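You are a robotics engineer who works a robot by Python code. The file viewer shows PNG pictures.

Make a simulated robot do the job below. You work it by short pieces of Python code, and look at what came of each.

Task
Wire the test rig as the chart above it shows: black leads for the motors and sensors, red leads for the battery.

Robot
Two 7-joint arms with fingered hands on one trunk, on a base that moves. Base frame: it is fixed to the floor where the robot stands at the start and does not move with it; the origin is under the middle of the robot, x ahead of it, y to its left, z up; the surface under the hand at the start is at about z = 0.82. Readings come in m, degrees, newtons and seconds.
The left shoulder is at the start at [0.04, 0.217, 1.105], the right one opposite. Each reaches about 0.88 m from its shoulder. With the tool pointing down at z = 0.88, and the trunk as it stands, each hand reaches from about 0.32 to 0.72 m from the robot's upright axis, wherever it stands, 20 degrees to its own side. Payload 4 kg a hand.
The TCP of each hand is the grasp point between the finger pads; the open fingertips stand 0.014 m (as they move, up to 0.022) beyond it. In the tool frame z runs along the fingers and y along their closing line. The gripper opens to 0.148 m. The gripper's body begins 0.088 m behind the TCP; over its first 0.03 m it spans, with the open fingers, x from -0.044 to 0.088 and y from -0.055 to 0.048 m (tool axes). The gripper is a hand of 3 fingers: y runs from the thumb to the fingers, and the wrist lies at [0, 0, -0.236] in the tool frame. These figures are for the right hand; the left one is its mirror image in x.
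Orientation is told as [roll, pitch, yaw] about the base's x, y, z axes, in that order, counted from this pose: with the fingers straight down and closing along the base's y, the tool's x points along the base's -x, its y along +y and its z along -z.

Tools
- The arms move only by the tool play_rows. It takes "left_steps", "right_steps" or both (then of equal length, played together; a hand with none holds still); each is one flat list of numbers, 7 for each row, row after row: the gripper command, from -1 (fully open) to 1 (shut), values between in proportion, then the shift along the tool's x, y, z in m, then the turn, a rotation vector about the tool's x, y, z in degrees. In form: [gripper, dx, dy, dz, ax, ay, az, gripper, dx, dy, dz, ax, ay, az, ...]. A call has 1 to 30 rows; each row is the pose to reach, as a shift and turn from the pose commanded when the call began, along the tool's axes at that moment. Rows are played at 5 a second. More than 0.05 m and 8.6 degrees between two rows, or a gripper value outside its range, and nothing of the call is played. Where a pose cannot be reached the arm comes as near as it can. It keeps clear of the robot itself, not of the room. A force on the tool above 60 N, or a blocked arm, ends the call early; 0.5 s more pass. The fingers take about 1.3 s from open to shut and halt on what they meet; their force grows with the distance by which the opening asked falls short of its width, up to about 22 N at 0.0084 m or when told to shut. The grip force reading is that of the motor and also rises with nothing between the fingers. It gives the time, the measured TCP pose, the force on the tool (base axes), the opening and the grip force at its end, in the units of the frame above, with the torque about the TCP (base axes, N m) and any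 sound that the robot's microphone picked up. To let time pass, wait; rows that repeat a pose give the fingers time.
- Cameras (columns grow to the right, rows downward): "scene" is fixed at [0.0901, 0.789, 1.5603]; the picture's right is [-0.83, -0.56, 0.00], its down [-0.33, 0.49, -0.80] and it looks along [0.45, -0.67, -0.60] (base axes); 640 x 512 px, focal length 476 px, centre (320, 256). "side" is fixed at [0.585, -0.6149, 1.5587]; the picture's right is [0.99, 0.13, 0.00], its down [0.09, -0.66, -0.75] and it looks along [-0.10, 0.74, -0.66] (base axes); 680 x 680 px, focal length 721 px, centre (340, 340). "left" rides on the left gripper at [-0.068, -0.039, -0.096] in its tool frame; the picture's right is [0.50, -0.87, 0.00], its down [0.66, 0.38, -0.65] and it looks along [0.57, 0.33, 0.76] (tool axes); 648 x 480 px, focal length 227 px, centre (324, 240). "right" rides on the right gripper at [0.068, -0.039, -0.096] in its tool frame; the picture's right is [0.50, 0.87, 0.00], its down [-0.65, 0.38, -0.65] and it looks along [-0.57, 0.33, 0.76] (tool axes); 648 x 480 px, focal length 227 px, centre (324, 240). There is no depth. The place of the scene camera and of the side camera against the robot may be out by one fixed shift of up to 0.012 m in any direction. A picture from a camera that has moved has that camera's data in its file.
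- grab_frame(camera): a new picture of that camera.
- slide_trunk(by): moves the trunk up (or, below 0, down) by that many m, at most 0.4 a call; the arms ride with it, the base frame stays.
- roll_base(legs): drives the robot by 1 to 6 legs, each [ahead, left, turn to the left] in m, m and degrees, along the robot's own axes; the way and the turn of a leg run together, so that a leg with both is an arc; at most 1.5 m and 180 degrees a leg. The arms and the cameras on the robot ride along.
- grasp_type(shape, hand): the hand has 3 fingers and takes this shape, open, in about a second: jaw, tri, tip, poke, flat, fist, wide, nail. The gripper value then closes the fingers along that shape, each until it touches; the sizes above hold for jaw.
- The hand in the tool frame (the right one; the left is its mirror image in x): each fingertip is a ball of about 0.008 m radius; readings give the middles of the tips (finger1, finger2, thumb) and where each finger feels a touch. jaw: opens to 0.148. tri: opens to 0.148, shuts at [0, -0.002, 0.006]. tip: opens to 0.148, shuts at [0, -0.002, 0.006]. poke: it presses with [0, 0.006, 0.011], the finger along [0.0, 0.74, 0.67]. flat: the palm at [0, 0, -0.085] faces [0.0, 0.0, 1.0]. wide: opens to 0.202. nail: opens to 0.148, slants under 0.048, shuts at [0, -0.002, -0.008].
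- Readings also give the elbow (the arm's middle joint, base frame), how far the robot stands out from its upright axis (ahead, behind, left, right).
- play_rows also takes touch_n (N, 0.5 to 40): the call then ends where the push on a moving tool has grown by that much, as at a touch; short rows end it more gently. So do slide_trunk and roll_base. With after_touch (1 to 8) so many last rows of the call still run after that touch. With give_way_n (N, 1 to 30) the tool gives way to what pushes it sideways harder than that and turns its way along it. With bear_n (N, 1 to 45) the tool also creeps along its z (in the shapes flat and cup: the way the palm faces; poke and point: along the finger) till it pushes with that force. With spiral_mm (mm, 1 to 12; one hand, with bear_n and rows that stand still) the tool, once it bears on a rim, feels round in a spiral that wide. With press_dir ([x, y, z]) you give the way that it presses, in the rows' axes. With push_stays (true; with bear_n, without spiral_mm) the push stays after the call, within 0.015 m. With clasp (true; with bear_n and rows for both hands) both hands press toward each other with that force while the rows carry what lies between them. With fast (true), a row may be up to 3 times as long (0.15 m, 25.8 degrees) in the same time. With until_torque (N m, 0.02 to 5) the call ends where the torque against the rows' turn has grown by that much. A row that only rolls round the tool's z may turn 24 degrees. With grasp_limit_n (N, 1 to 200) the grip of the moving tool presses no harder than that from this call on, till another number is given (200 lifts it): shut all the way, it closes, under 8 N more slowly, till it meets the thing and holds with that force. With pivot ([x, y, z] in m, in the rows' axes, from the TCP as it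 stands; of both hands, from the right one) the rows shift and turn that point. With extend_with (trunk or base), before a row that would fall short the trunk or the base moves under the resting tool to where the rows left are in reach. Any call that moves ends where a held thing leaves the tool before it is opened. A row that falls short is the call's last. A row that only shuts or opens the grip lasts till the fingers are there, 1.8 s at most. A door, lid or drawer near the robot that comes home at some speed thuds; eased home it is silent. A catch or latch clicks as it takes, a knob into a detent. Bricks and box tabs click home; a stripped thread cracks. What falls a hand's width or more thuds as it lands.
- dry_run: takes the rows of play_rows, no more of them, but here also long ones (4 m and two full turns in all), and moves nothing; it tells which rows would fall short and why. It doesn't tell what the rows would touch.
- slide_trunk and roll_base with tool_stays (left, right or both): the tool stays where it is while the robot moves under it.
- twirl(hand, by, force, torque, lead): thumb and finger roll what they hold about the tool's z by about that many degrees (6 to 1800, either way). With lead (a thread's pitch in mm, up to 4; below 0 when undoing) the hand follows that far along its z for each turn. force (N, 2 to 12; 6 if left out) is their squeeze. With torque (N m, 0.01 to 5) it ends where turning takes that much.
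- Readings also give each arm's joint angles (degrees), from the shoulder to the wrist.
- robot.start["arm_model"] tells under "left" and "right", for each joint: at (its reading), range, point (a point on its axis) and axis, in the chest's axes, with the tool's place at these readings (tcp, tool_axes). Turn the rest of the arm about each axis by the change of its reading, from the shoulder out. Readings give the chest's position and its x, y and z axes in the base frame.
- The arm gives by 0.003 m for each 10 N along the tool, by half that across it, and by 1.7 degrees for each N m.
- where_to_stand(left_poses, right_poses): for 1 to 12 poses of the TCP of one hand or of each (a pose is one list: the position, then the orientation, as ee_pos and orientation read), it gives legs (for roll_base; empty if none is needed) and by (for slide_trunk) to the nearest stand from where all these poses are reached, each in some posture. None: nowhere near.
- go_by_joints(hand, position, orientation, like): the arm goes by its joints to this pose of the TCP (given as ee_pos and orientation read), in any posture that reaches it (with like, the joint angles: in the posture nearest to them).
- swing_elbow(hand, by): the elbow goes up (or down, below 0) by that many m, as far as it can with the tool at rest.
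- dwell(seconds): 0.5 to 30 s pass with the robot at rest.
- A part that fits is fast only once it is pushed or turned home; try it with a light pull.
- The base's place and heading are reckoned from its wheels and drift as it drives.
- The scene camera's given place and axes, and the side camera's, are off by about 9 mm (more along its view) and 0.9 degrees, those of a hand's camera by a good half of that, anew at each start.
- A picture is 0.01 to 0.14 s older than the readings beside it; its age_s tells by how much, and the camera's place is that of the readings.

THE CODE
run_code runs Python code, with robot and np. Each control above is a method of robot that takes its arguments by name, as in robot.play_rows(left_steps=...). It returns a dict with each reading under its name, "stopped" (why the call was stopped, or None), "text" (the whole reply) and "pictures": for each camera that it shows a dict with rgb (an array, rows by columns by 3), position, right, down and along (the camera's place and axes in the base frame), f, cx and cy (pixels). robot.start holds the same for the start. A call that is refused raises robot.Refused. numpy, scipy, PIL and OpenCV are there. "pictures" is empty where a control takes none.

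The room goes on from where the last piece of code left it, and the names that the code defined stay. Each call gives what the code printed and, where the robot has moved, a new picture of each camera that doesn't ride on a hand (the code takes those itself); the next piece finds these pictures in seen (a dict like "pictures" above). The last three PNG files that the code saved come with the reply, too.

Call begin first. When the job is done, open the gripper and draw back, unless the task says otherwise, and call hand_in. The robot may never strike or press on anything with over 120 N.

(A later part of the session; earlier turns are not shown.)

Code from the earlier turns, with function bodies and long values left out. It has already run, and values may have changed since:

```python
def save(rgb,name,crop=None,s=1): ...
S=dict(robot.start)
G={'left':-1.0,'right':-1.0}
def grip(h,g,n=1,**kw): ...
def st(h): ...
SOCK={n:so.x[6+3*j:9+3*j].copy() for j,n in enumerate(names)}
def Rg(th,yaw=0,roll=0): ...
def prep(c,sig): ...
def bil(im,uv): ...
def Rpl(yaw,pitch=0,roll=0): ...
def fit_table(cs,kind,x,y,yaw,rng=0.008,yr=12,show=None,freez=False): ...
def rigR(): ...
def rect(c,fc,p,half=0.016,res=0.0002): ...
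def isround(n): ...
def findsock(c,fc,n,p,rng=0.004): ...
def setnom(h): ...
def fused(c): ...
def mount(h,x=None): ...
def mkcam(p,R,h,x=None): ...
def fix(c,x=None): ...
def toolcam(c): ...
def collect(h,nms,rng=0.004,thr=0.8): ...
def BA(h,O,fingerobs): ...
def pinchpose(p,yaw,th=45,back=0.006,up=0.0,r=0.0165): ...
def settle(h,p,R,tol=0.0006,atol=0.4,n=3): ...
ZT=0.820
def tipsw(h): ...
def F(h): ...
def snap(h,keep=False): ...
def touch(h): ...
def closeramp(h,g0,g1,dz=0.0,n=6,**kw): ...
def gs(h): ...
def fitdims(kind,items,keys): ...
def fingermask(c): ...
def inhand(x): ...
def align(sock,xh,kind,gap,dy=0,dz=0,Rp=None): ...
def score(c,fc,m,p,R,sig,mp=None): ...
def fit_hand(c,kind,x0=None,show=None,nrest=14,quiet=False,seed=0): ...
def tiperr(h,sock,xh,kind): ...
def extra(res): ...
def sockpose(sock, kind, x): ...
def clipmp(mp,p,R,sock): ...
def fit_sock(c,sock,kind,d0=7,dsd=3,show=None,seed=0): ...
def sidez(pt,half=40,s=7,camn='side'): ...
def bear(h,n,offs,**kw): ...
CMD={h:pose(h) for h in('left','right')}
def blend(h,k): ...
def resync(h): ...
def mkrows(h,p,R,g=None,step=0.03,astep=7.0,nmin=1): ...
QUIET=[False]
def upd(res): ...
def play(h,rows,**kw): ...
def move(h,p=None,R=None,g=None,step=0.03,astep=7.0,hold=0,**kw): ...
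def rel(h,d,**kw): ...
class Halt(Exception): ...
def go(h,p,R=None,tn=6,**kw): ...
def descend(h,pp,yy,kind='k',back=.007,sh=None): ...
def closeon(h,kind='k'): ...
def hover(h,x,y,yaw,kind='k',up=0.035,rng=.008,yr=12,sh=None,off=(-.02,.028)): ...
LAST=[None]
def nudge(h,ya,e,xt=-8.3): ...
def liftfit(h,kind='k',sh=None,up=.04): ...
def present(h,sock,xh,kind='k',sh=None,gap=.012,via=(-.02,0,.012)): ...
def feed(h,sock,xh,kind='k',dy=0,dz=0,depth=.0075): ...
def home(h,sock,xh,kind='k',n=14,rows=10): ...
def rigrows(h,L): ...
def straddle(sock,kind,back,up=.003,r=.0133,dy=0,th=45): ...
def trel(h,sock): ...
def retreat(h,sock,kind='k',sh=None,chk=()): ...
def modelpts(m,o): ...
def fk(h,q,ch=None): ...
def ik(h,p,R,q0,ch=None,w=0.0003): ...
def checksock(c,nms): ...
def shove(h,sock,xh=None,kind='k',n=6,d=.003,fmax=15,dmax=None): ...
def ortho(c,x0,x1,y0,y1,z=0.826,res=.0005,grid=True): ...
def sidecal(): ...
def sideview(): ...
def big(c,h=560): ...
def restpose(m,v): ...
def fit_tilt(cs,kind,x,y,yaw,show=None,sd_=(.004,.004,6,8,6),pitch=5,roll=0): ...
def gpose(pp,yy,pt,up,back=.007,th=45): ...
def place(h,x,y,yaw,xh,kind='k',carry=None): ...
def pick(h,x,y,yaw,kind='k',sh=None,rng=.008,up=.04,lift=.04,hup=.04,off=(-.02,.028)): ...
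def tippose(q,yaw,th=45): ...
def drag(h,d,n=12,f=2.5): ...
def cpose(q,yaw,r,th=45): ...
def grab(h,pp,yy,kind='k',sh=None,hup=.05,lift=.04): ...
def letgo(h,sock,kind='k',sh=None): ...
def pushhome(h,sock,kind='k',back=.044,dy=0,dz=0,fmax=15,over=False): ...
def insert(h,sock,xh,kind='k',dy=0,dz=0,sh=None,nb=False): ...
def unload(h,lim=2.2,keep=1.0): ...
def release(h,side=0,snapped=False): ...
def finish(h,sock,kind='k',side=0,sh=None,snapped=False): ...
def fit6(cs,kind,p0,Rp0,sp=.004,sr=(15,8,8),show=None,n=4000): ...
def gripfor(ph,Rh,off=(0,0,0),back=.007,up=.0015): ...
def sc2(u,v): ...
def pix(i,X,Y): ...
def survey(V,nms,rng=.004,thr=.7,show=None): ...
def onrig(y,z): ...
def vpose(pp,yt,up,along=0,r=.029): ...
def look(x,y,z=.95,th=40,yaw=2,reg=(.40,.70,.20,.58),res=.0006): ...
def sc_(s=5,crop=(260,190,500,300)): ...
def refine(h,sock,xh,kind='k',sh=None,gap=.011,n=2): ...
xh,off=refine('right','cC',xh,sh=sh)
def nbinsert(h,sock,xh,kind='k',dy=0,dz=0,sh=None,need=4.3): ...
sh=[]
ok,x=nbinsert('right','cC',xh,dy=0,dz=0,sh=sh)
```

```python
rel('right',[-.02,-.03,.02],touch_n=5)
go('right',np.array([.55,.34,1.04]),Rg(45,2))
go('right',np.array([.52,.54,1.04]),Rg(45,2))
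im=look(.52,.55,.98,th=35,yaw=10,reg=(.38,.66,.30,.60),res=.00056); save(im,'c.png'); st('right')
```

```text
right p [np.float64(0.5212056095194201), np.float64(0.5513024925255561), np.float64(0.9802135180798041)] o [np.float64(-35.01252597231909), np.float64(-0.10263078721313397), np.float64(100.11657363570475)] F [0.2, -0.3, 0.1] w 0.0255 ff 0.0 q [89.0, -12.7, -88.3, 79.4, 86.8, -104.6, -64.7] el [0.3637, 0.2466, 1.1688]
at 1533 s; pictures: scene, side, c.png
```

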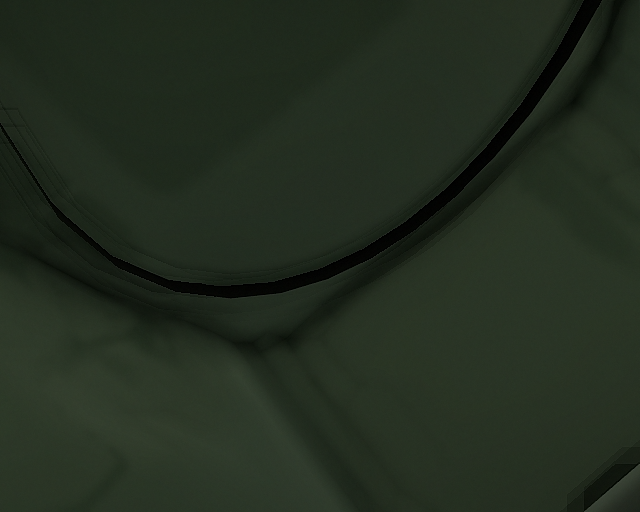

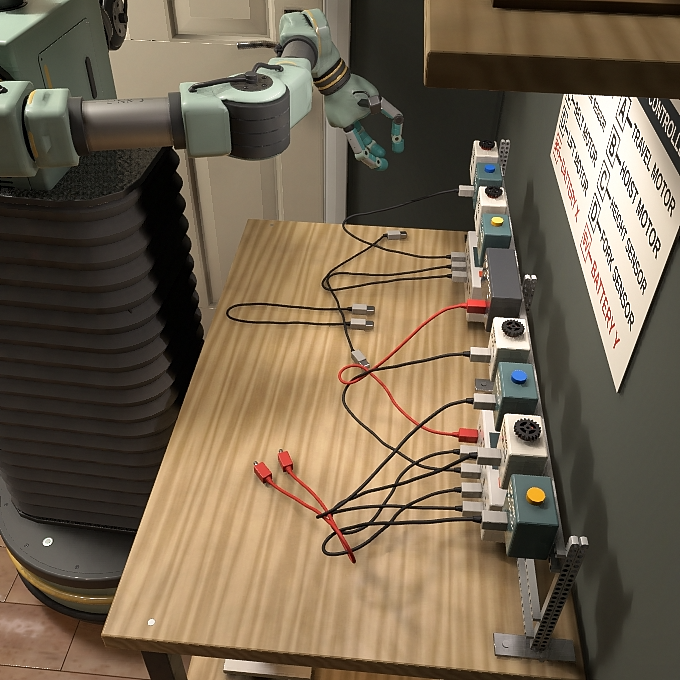

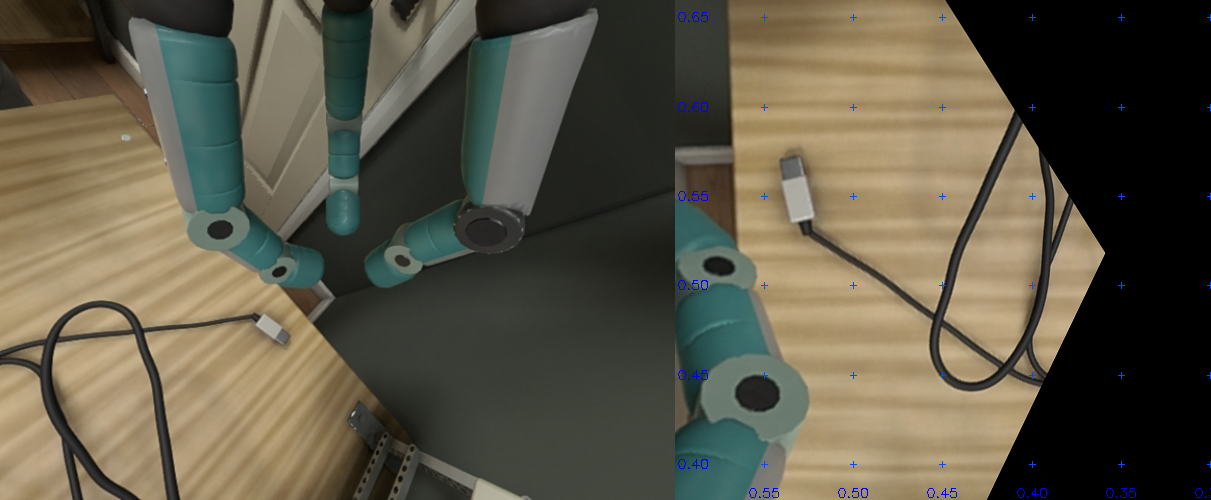

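```python
sh=[]; xh=pick('right',.547,.531,13,sh=sh,rng=.004,off=(-.02,.024))
go('right',np.array([.57,.52,.93]),Rg(45,5),tn=4,step=.012); print(F('right'))
xh=present('right','belt',xh,sh=sh); print(F('right'))
xh,off=refine('right','belt',xh)
save(np.hstack(sh),'a.png',s=.7)
```

```text
plug [0.5487 0.5309 0.826 ] yaw 12.4 score 0.59
plug [0.548  0.5301 0.826 ] yaw 12.1 score 0.56
finger z [0.0083 0.0082] mid rel plug [-7.6  1.6  2.2] F [0.4 0.2 1.3] ['right_touch: [[0.0156, 0.0127, 0.0147], [-0.0141, 0.0143, 0.0155], -]']
w 0.0188 ff 22.5 F [ 0.1 -0.8 -0.8] tips [[0.011, 0.0016, 0.0031], [-0.0118, 0.0033, 0.0032], [0.0003, -0.0065, -0.0001]] ['right_touch: [[0.0054, 0.0018, 0.0031], [-0.0082, 0.0031, 0.0026], [0.0, -0.0027, 0.0048]]']
inhand [ 6.   0.2 -8.1 -0.   5.2 -0.3] sd [0.3 0.1 0.3 0.4 1.3 1. ] sc 0.32 pin [-0.1  0.3 -4.6]
[-0.4  0.4  0.4]
inhand [ 5.9  0.4 -9.1  0.2  5.8 -0.8] sd [0.1 0.1 0.1 0.1 0.2 0.2] sc 0.30 pin [-0.6  0.7 -5.1]
sock seen [-0.   0.4 -0.4] 0.99 tip [-12.   -0.4  -1.2] q [86.9, -9.3, -90.9, 71.6, 66.0, -95.9, -67.2]
[ 0.3  0.2 -0.5]
inhand [ 6.2  0.6 -9.6  0.3  5.8 -0.2] sd [0.2 0.2 0.3 0.2 0.3 0.4] sc 0.30 pin [-0.6  0.7 -5.1]
seen [-0.  -0.8 -0.2] 0.99 tip [-10.2  -0.9  -1.7]
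inhand [ 5.9  0.4 -9.2 -0.2  5.5 -0.8] sd [0.1 0.1 0.2 0.2 0.2 0.2] sc 0.31 pin [-0.6  0.7 -5.1]
seen [-0.  -0.8 -0.2] 0.99 tip [-10.5  -1.2  -1.2]
at 1560 s; pictures: scene, side, a.png
```

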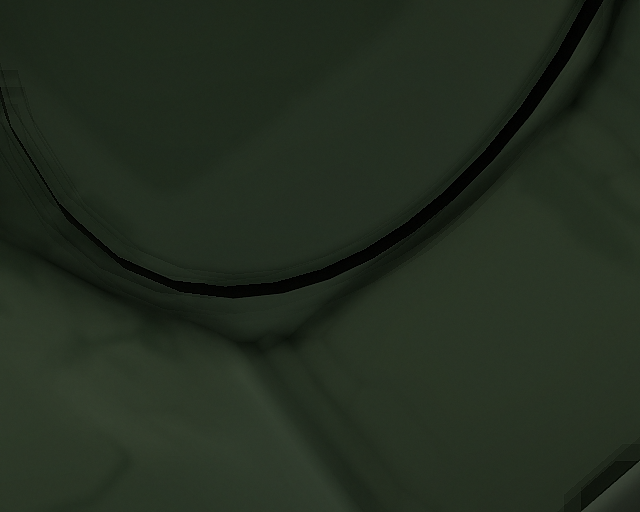

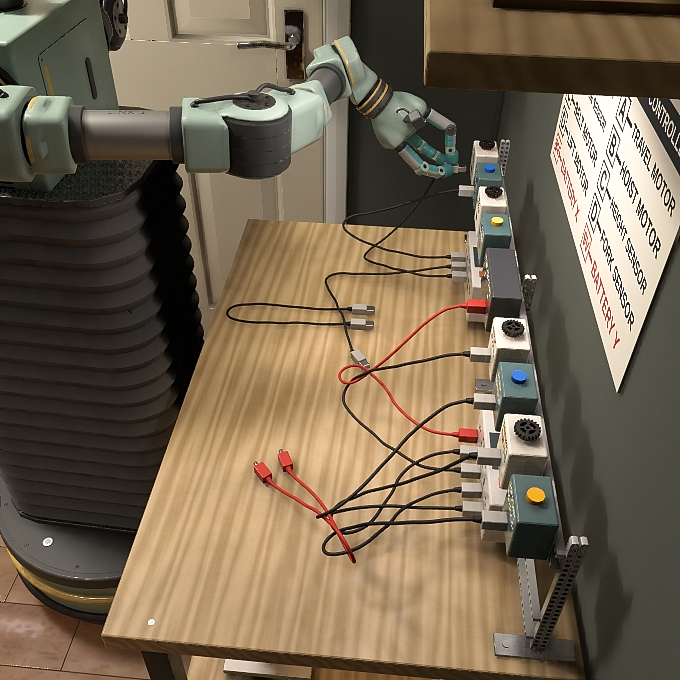

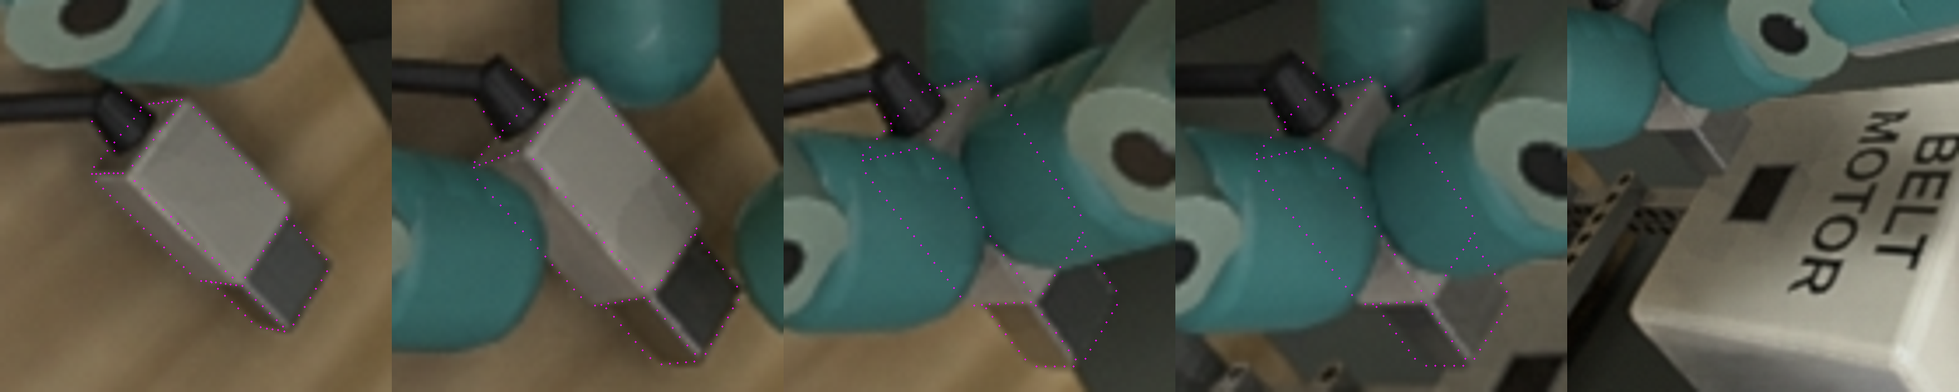

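```python
sh=[]; ok,x=insert('right','belt',xh,dy=.0001,dz=.0005,sh=sh); print(ok,x)
if ok or x[0]>4:
    print(finish('right','belt',sh=sh,snapped=ok))
save(np.hstack([big(LAST[0])]+sh),'b.png',s=.8)
```

```text
fed [2.1 0.  0.8] F [-1.2 -1.4  0.4] stop
  shove [6.2 1.5 1.1] [-2.4 -2.4  0.7] 0.0181
  shove [ 6.1  0.2 -0.1] [-6.9 -3.5 -0.3] 0.0182
  shove [8.8 1.7 0.6] [-9.1 -2.9 -0.5] 0.0178
  shove [10.6  0.5  1.7] [-13.7  -3.7   0.3] 0.018
>> heard: snap
  shove [13.   1.6  1. ] [-10.6  -3.4   0.4] 0.0175
insock belt [11.2  0.   0.   1.6  1.5 -1.2] sd [0.1 0.1 0.1 0.8 0.6 0.2] sc 0.31
True [11.1763  0.0397  0.0281  1.6308  1.4979 -1.2223]
unloaded F [-2.6 -0.2 -0.7]
w 0.0238 ff 0.0 F [-0.5  0.   0.1] tips [[0.0135, 0.0051, 0.0032], [-0.0142, 0.006, 0.0036], [0.0001, -0.0086, 0.0012]] []
straddle [[-35.9, -8.9, 4.8], [-36.0, 10.2, 4.5], [-23.9, -0.4, 16.2]] [0.5 0.4 0.6]
  shove [-34.8  -0.2   2.8] [ 0.1 -0.3  0. ] 0.0066
  shove [-31.8   0.7   1.4] [-0.9 -0.2  1.3] 0.0045
  shove [-29.7   0.6   0.7] [-2.2 -0.9 -0.6] 0.007
  shove [-29.2  -0.5   1.4] [-9.2 -2.4  1.1] 0.0058
insock belt [11.3 -0.7 -0.3  3.6  2.   0.8] sd [0.1 0.  0.1 0.1 0.1 0.1] sc 0.62
(True, array([11.3423, -0.7415, -0.2715,  3.5826,  1.9718,  0.8252]))
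at 1591 s; pictures: scene, side, b.png
```

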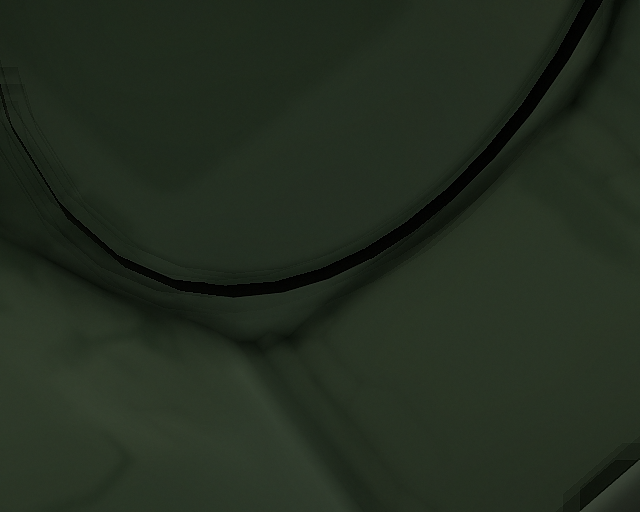

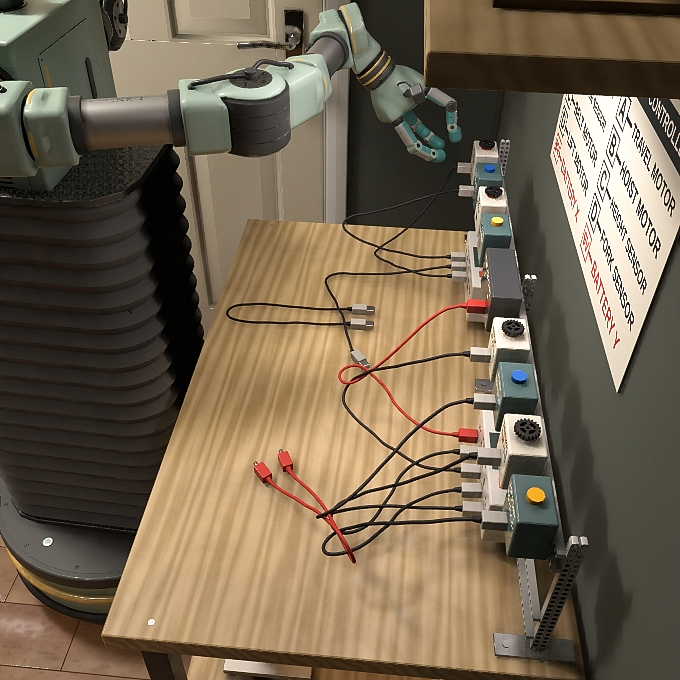

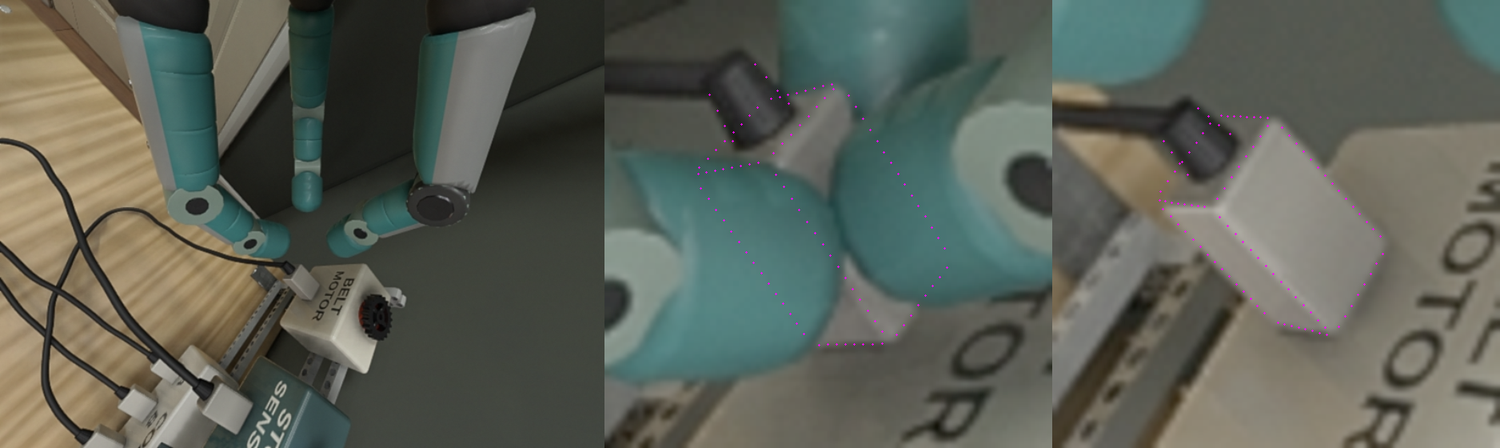

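```python
go('right',np.array([.56,.51,1.05]),Rg(45,2))
go('right',np.array([.52,.31,1.04]),Rg(45,2))
im=look(.49,.31,.95,reg=(.38,.66,.14,.46),res=.00056)
sh=[]; xh=pick('right',.507,.301,3,sh=sh,rng=.004,off=(-.02,.024))
save(im,'c.png')
go('right',np.array([.57,.305,.885]),Rg(45,2),tn=4,step=.012); print(F('right'))
xh=present('right','cD',xh,sh=sh,via=(-.012,-.008,.005)); print(F('right'))
xh,off=refine('right','cD',xh)
save(np.hstack(sh),'a.png',s=.7)
```

```text
plug [0.5096 0.301  0.826 ] yaw 3.0 score 0.65
plug [0.5093 0.3014 0.826 ] yaw 4.0 score 0.50
finger z [0.0116 0.0112] mid rel plug [-9.3 -0.2  5.4] F [0.  0.4 1.7] ['right_touch: [[0.0325, 0.0118, 0.0011], -, -]']
Traceback (most recent call last):
  File "code138", line 4, in <module>
    sh=[]; xh=pick('right',.507,.301,3,sh=sh,rng=.004,off=(-.02,.024))
              ~~~~^^^^^^^^^^^^^^^^^^^^^^^^^^^^^^^^^^^^^^^^^^^^^^^^^^^^
  File "code57", line 7, in pick
    if fz.max()>.0115 or abs(e[1])>3 or abs(e[0]+8.3)>3: raise Halt('check the straddle')
                                                         ^^^^^^^^^^^^^^^^^^^^^^^^^^^^^^^^
Halt: check the straddle
at 1616 s; pictures: scene, side
```

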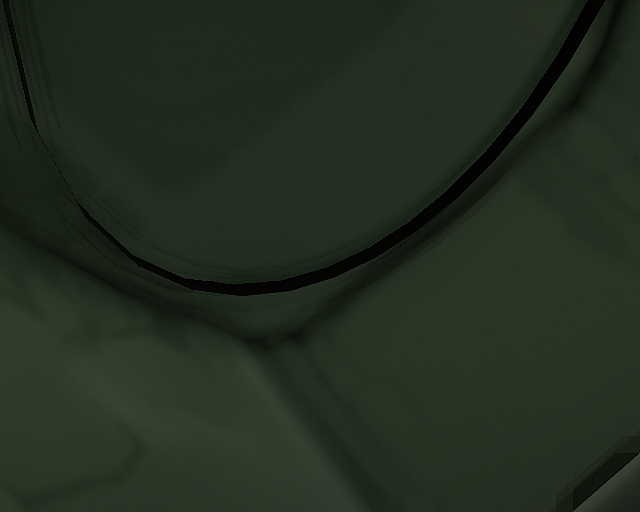

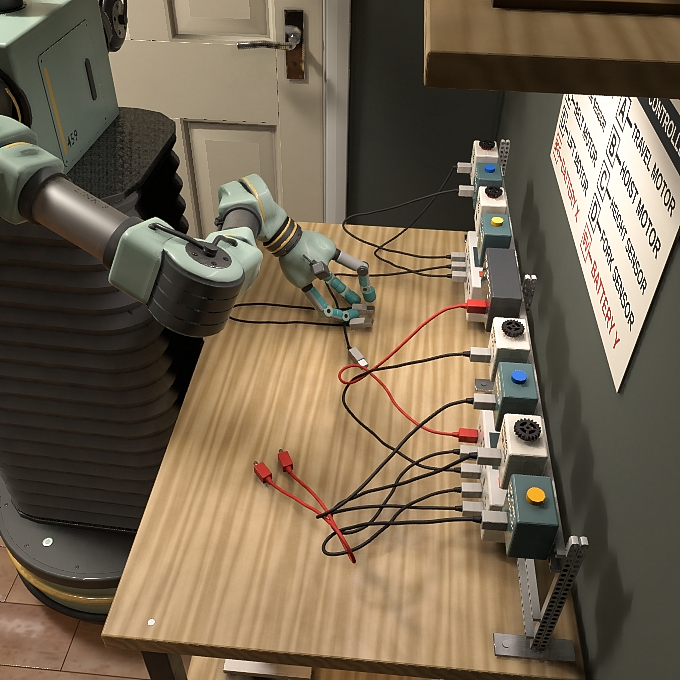

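```python
QUIET[0]=True
play('right',rigrows('right',[(.68,(.5,.7,.5)),(.70,(1,1,.5)),(.71,(1,1,0)),(.71,(1,1,0))]))
rel('right',[0,0,-.005],step=.001,touch_n=2.5); QUIET[0]=False
c=snap('right'); sh=[]; tw=tipsw('right'); q,ya=fit_table([c],'k',.5093,.3014,4,rng=.002,yr=6,show=sh)
e=Rpl(ya).T@((tw[0]+tw[1])/2-q)*1000; print((tw[:2,2]-ZT).round(4),e.round(1)); gs('right')
save(np.hstack([big(c)]+sh),'b.png',s=.8); save(im,'c.png')
```

```text
plug [0.5125 0.3009 0.826 ] yaw 1.6 score 0.40
[0.0104 0.0101] [-9.9  0.1  4.2]
w 0.0221 ff 0.0 F [-0.2 -0.1  2.7] tips [[0.0155, 0.0087, 0.0067], [-0.0163, 0.0099, 0.0059], [-0.0005, -0.0186, 0.006]] ['right_touch: [[0.0296, 0.0101, 0.0015], -, -]']
at 1620 s; pictures: scene, side, b.png, c.png
```

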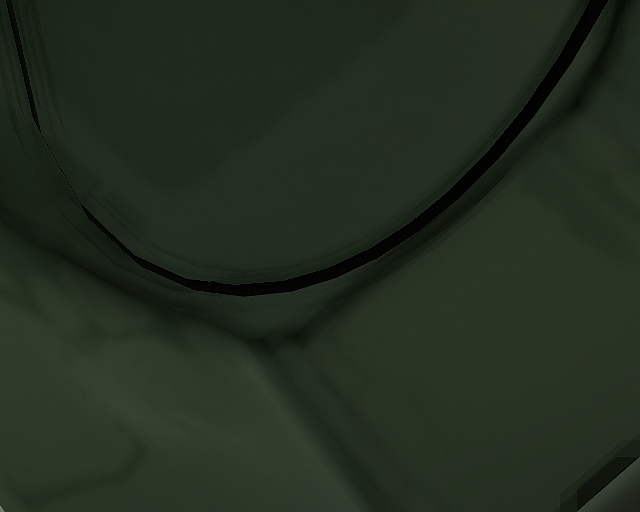

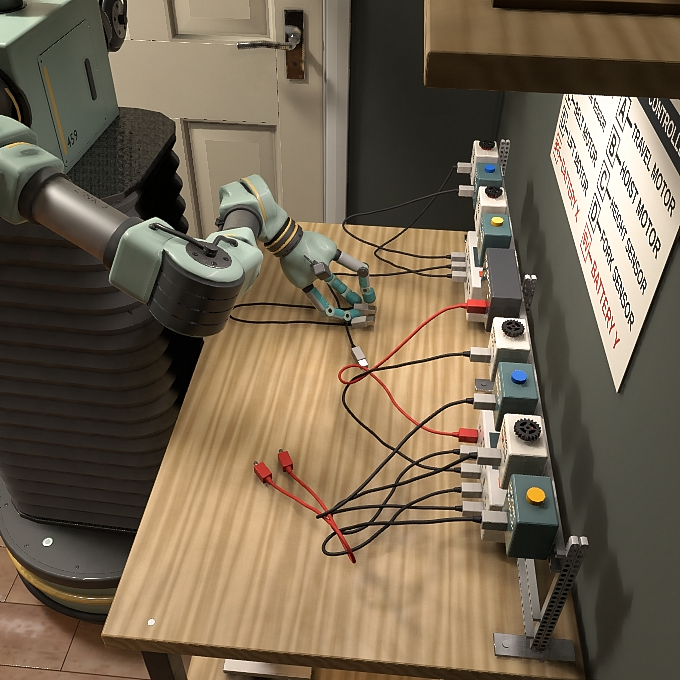

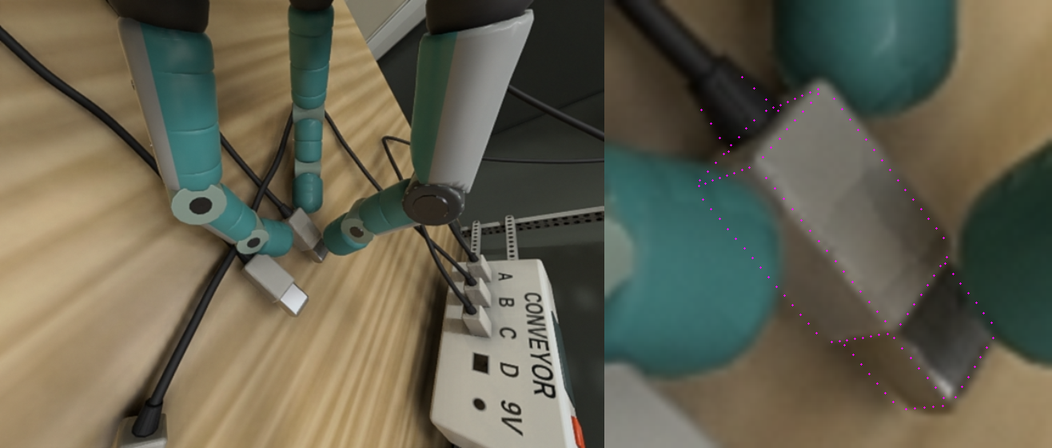

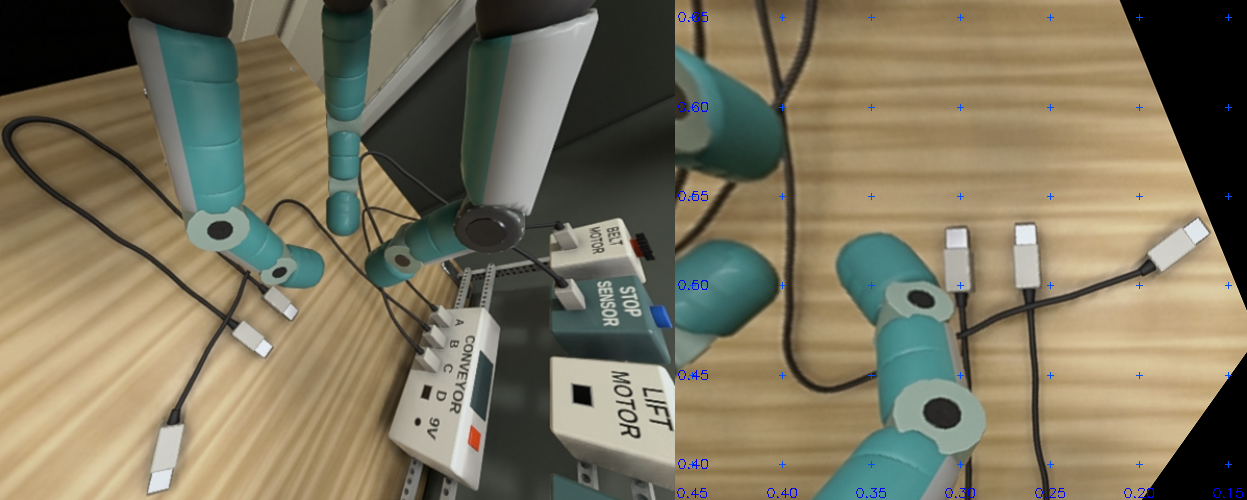

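```python
play('right',rigrows('right',[(.74,(.5,0,-1)),(.76,(.8,0,-1.8)),(.78,(.8,0,-2.4)),(.78,(.8,0,-2.4)),(.86,(.8,0,-2.4)),(.93,(.8,0,-2.4)),(1,(.8,0,-2.4)),(1,(.8,0,-2.4))])); gs('right')
sh=[]; xh=liftfit('right','k',sh=sh); gs('right')
save(np.hstack([big(snap('right'))]+sh),'a.png',s=.8)
```

```text
w 0.0152 ff 22.5 F [ 0.  -1.1  0.4] tips [[0.0124, 0.0013, 0.0046], [-0.0118, 0.0021, 0.0042], [0.0003, -0.0035, 0.0007]] ['right_touch: [[0.0066, 0.0009, 0.004], [-0.0076, 0.0029, 0.0028], [0.0018, -0.0019, 0.0063]]']
inhand [  8.6  -0.5 -10.2   1.6   6.7  -1.1] sd [0.2 0.1 0.2 0.3 0.5 0.3] sc 0.47 pin [ 1.9 -0.3 -4.3]
w 0.0147 ff 21.8 F [-0.2  0.3  0.3] tips [[0.0124, 0.0013, 0.0046], [-0.0118, 0.0021, 0.0042], [0.0003, -0.0035, 0.0007]] ['right_touch: [[0.0077, 0.0009, 0.0042], [-0.0068, 0.0017, 0.0028], [0.0007, -0.0006, 0.0057]]']
at 1625 s; pictures: scene, side, a.png
```

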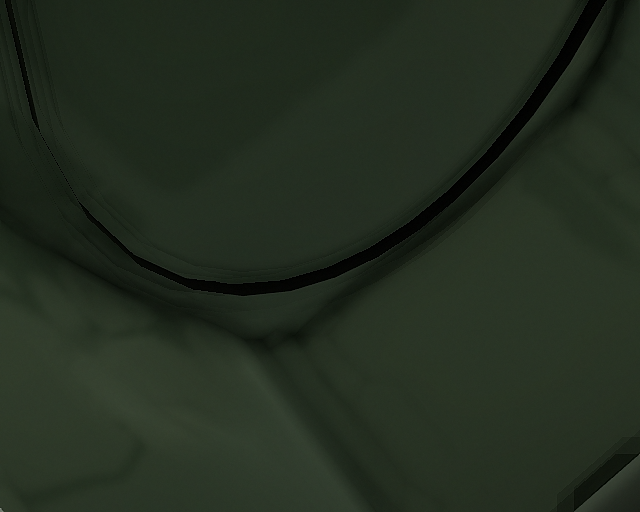

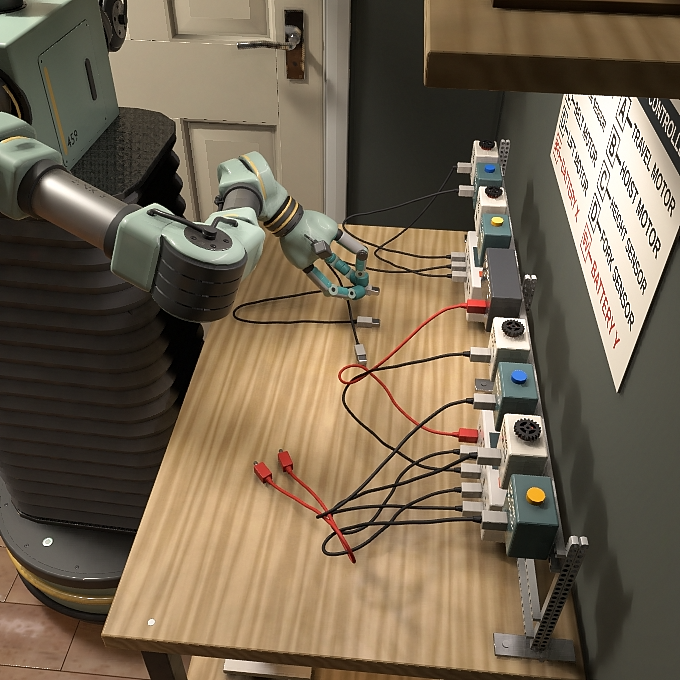

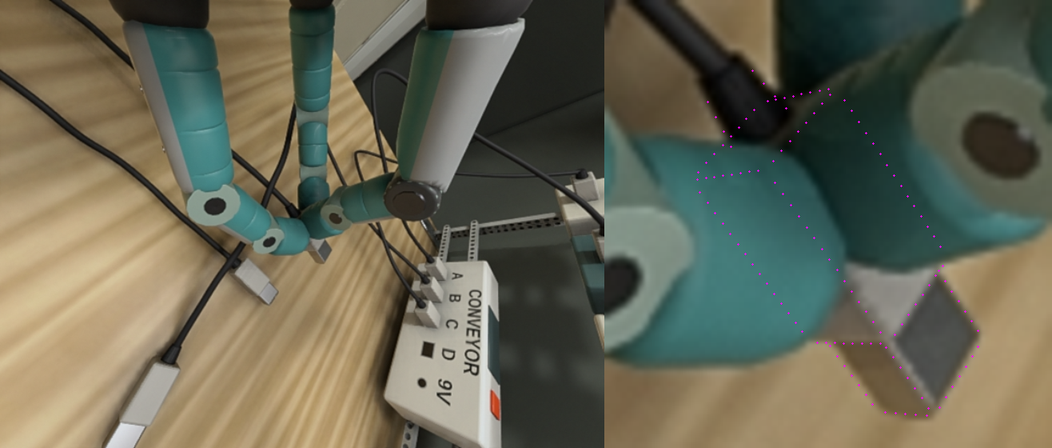

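```python
go('right',np.array([.58,.31,.882]),Rg(42,2),tn=4,step=.012); print(F('right'),S['right_width'])
sh=[]; xh=present('right','cD',xh,sh=sh,via=(-.012,-.008,.005)); print(F('right'))
xh,off=refine('right','cD',xh,n=1)
save(np.hstack([big(LAST[0])]+sh),'b.png',s=.7)
```

```text
[ 0.  -0.3 -0.5] 0.0144
inhand [  8.1  -0.5 -10.2   1.1   7.1  -1. ] sd [0.  0.1 0.1 0.2 0.2 0.1] sc 0.38 pin [ 1.9 -0.3 -4.3]
sock seen [-0.   0.2  0.2] 0.97 tip [-12.1   0.1  -1.4] q [76.9, 17.1, -97.9, 93.6, 48.6, -86.8, -66.5]
[ 0.5  0.1 -0.9]
inhand [  8.   -0.6 -10.    1.3   7.   -0.9] sd [0.1 0.1 0.1 0.2 0.4 0.3] sc 0.37 pin [ 1.9 -0.3 -4.3]
seen [ 0.  -1.   1.2] 0.97 tip [-11.   -1.5   0.6]
at 1633 s; pictures: scene, side, b.png
```

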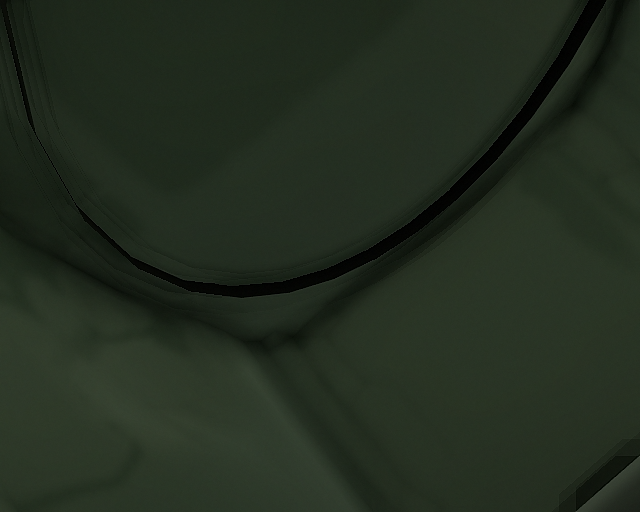

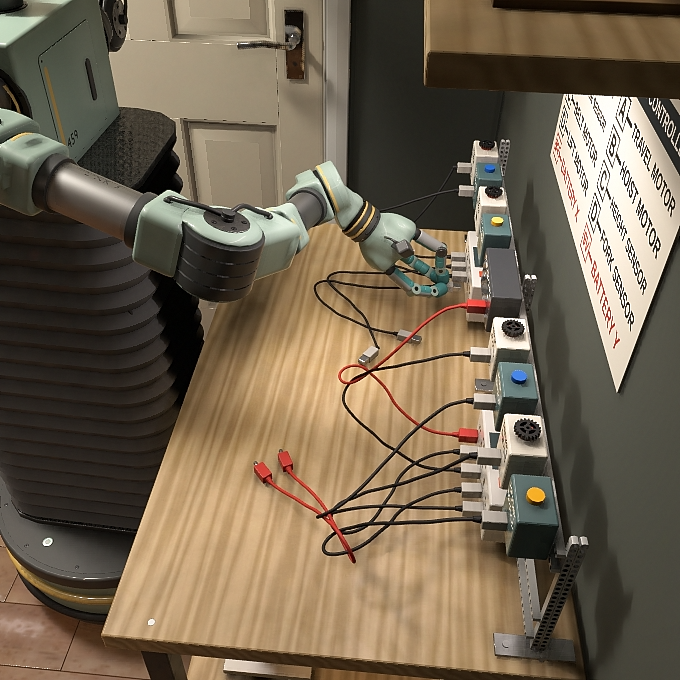

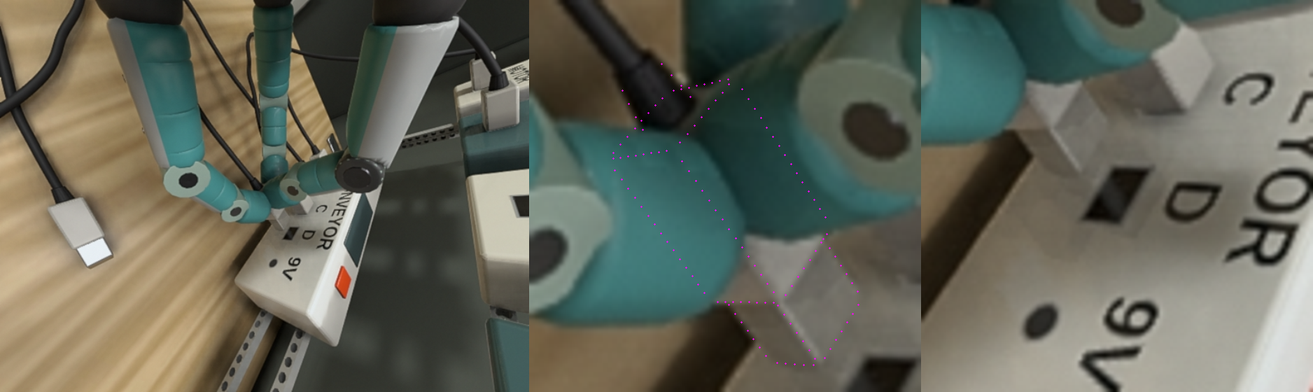

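```python
sh=[]; ok,x=nbinsert('right','cD',xh,dy=.0001,dz=.0004,sh=sh); print(ok,x)
if ok or x[0]>4:
    print(finish('right','cD',side=-1,sh=sh,snapped=ok))
save(np.hstack([big(LAST[0])]+sh),'c.png',s=.7)
```

```text
fed [1.8 1.5 0.3] F [-1.1 -1.1  0.5] stop
  shove [3.1 0.8 1.6] [-5.  -2.6  0.1] 0.0122
  shove [4.  0.2 0.5] [-5.7 -2.2  1.6] 0.0123
insock cD [ 4.2 -0.5 -0.2  1.1  0.6 -1.5] sd [0.1 0.1 0.1 0.2 0.3 0.3] sc 0.36
  shove [4.8 0.1 0.6] [-7.9 -2.6  1.1] 0.0123
  shove [5.2 0.3 0.8] [-11.   -3.2   1.3] 0.0123
insock cD [ 4.9  0.   0.   0.6  0.9 -1.1] sd [0.1 0.  0.  0.3 0.5 0.3] sc 0.37
False [ 4.9215  0.0337  0.0218  0.5853  0.8783 -1.0609]
unloaded F [-0.9  0.   0. ]
w 0.0185 ff 0.1 F [ 0.2 -0.5  0.2] tips [[0.0147, 0.0086, 0.0055], [-0.0154, 0.0082, 0.006], [-0.0002, -0.0184, 0.0062]] []
insock cD [ 6.3 -0.9 -0.3  2.9 -0.8  1.9] sd [0.  0.  0.1 0.2 0.1 0.1] sc 0.56
straddle [[-42.0, -8.3, 2.5], [-42.5, 10.3, 3.6], [-30.4, 0.3, 14.4]] [0.1 0.1 0.7]
  shove [-39.    1.3   3.2] [-0.9 -0.3 -0.2] 0.006
  shove [-37.6   0.8   1.6] [ 0.   0.2 -0.3] 0.006
  shove [-35.6   1.3   2.4] [-5.3 -0.4  0.3] 0.0065
  shove [-34.3   1.6   3.4] [-7.3 -1.8  0.9] 0.0063
>> heard: snap
  shove [-29.6   1.5   2.4] [-7.6  0.4  0.3] 0.0053
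insock cD [10.8  0.6  0.3  1.4  0.2 -1.5] sd [0.1 0.  0.  0.  0.2 0.1] sc 0.71
(True, array([10.8484,  0.5943,  0.2929,  1.3964,  0.2363, -1.481 ]))
at 1659 s; pictures: scene, side
```

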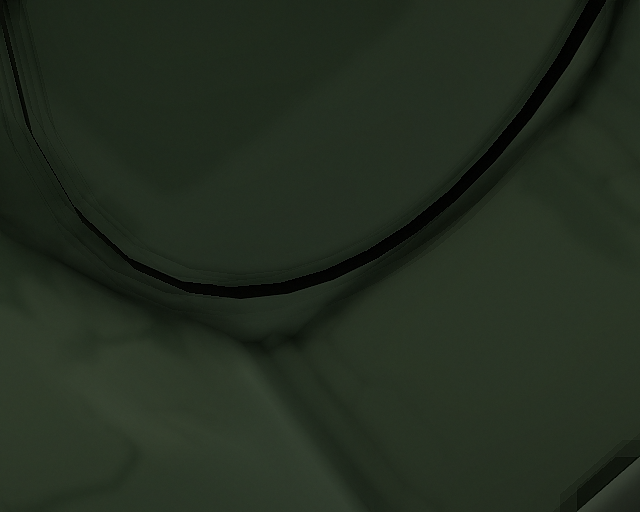

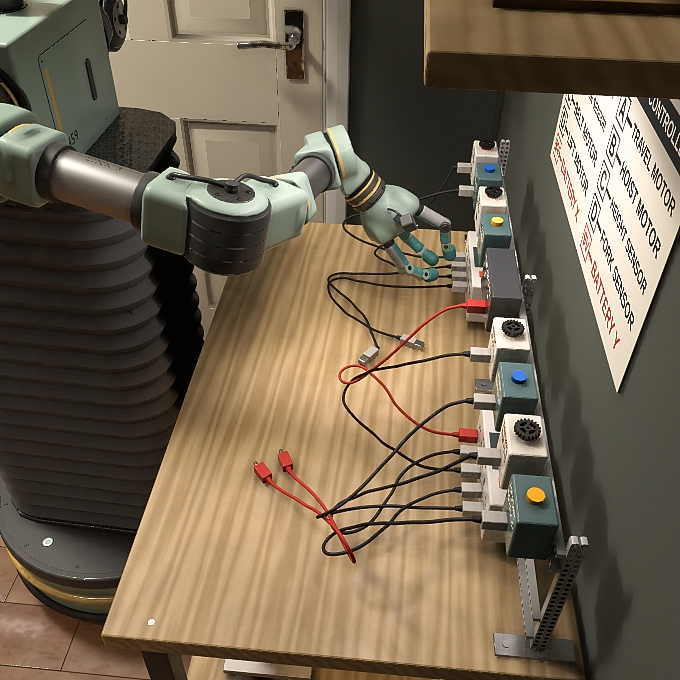

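```python
rel('right',[-.02,-.02,.025],touch_n=5)
im=look(.55,.27,.96,th=35,reg=(.40,.68,.13,.45),res=.00056); c1=LAST[0]
im2=look(.44,.34,.99,th=25,reg=(.38,.66,.15,.47),res=.00056)
save(np.vstack([im[:,:1240],im2[:,:1240]]),'a.png')
save(sc_(6,(300,240,480,380)),'b.png')
```

```text
at 1671 s; pictures: scene, side, a.png, b.png
```

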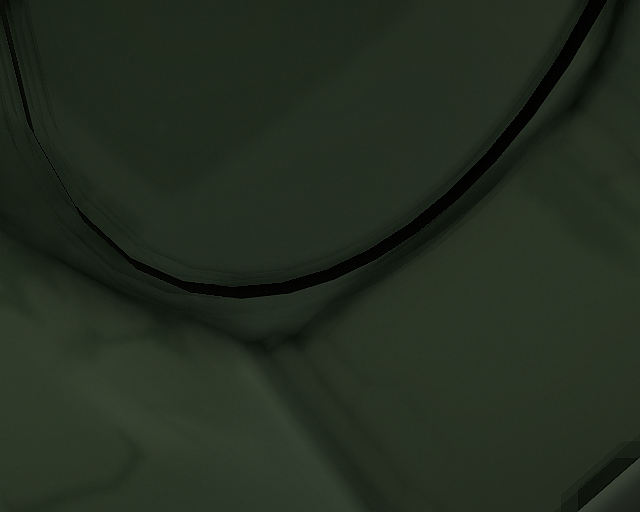

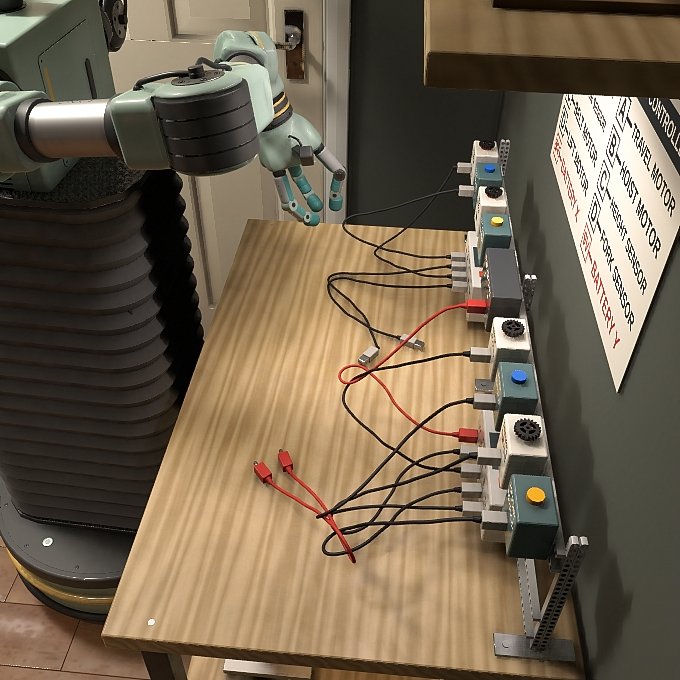

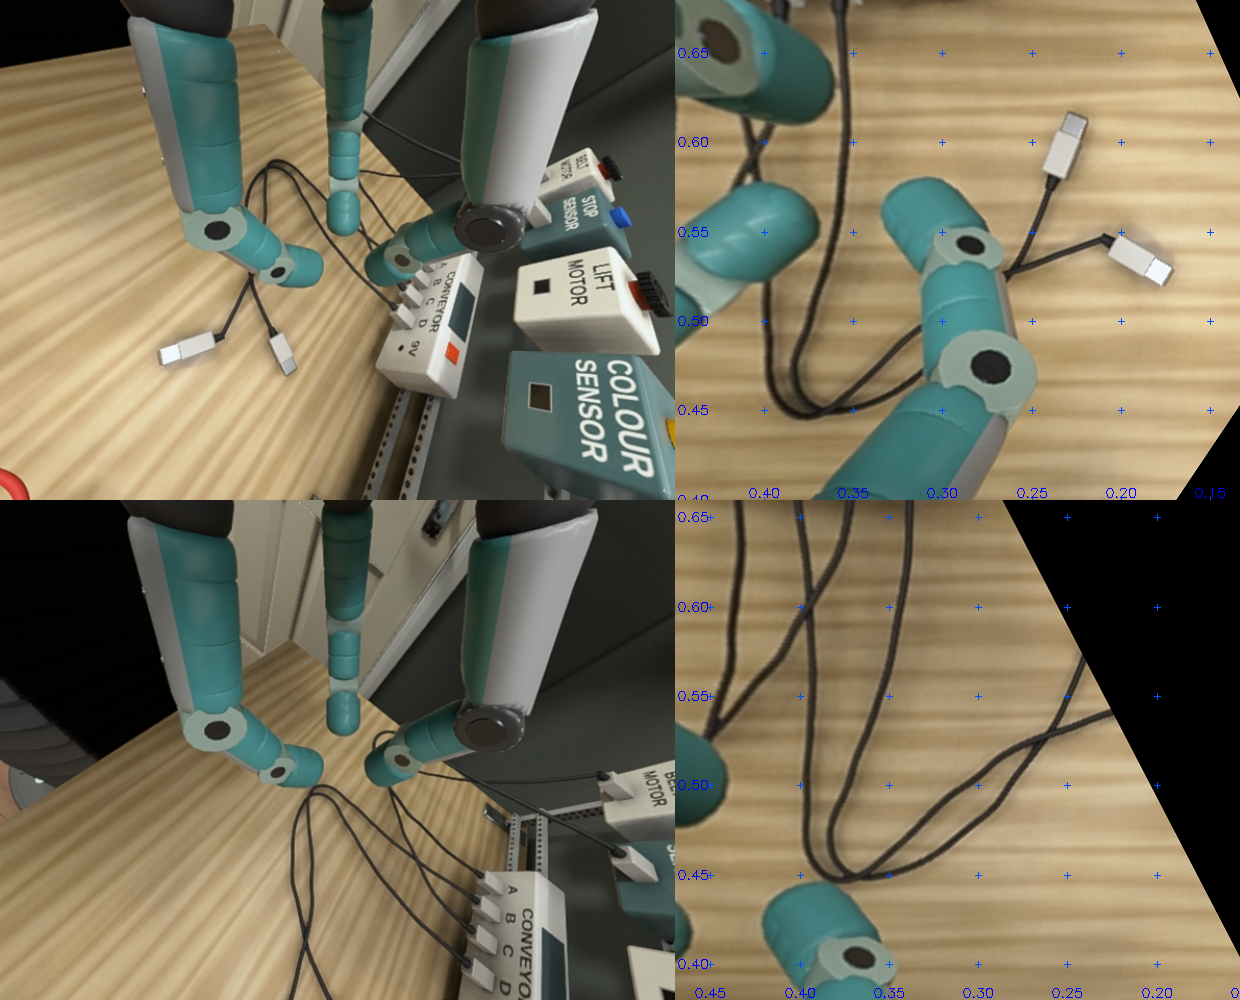

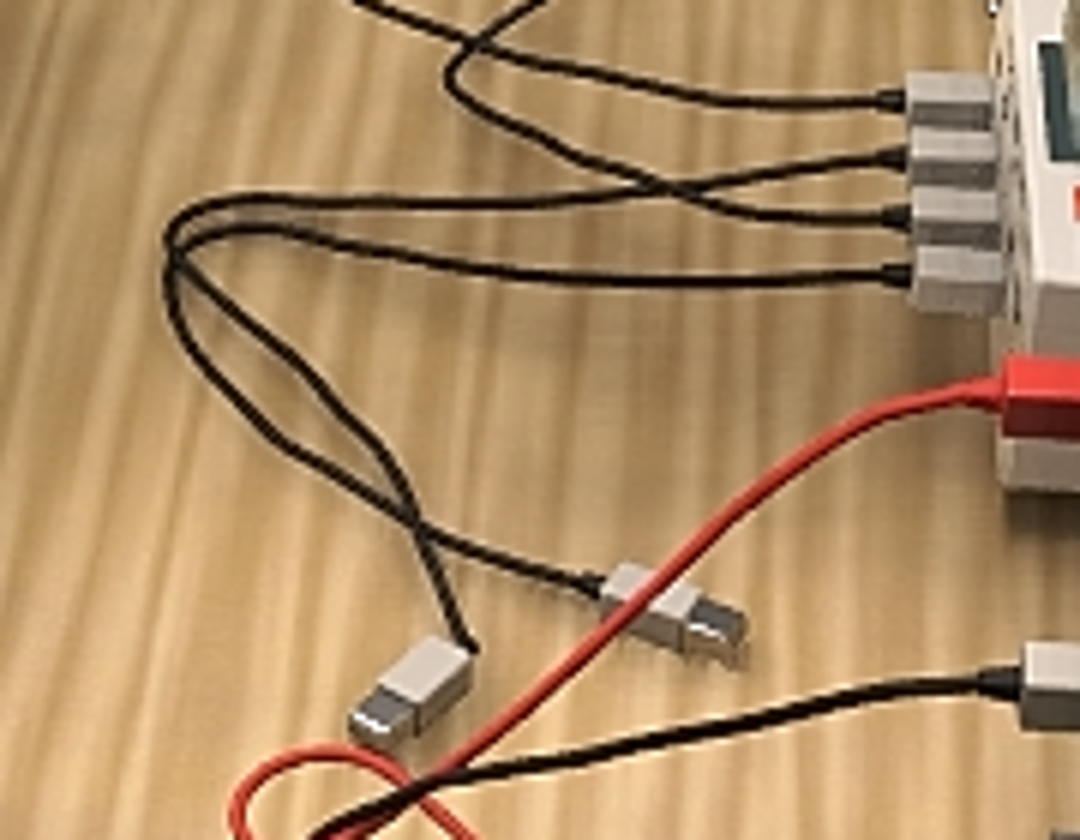

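```python
sh=[]; pp,yy=fit_table([c1],'k',.535,.193,-120,rng=.006,yr=12,show=sh)
PD=fit_table([c1],'k',.592,.233,-20,rng=.006,yr=12,show=sh)
p,R=pinchpose([.45,.27,0],-30); print(ik('right',p,R,S['right_joint angles']))
def vturn(h,p,y0,y1,th0=0):
    p0=CMD[h][0].copy(); n=int(np.ceil(abs(y1-y0)/75))
    for i in range(1,n+1): go(h,p0+(np.array(p)-p0)*i/n,Rg(th0*(1-i/n),y0+(y1-y0)*i/n),tn=4)
yt=yy-90
grip('right',.58); vturn('right',[.49,.22,.96],0,yt,th0=25); st('right')
p,R=vpose(pp,yt,.022); go('right',p+[0,0,.03],R,tn=4); go('right',p,R,step=.01,tn=4,hold=2); st('right')
c=snap('right'); pp2,yy2=fit_table([c],'k',pp[0],pp[1],yy,rng=.004,yr=8,show=sh)
save(np.hstack([big(c)]+sh),'c.png',s=.7)
```

```text
plug [0.537  0.1946 0.826 ] yaw -121.0 score 0.90
plug [0.5921 0.233  0.826 ] yaw -22.1 score 0.77
(array([  87.5879,    6.1333, -122.1574,  116.4654,   92.3917, -125.9835,   13.5555]), np.float64(3.831606897178763e-06), np.float64(24.842615386998517), array([0.3798, 0.1243, 1.1413]))
right p [0.4904, 0.2207, 0.9599] o [-0.1, -0.1, -120.8] F [0.5, 0.4, 0.0] w 0.031 ff 0.0 q [115.4, 23.4, -125.7, 95.5, 134.5, -76.6, 111.5] el [0.3342, 0.0144, 1.3045]
right p [0.5409, 0.1917, 0.857] o [-0.1, -0.2, -121.2] F [-0.2, 0.7, -0.2] w 0.031 ff 0.0 q [100.8, 22.4, -125.5, 80.3, 127.1, -72.5, 101.4] el [0.3578, 0.0211, 1.2248]
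plug [0.5365 0.1945 0.826 ] yaw -122.0 score 0.59
at 1686 s; pictures: scene, side, c.png
```

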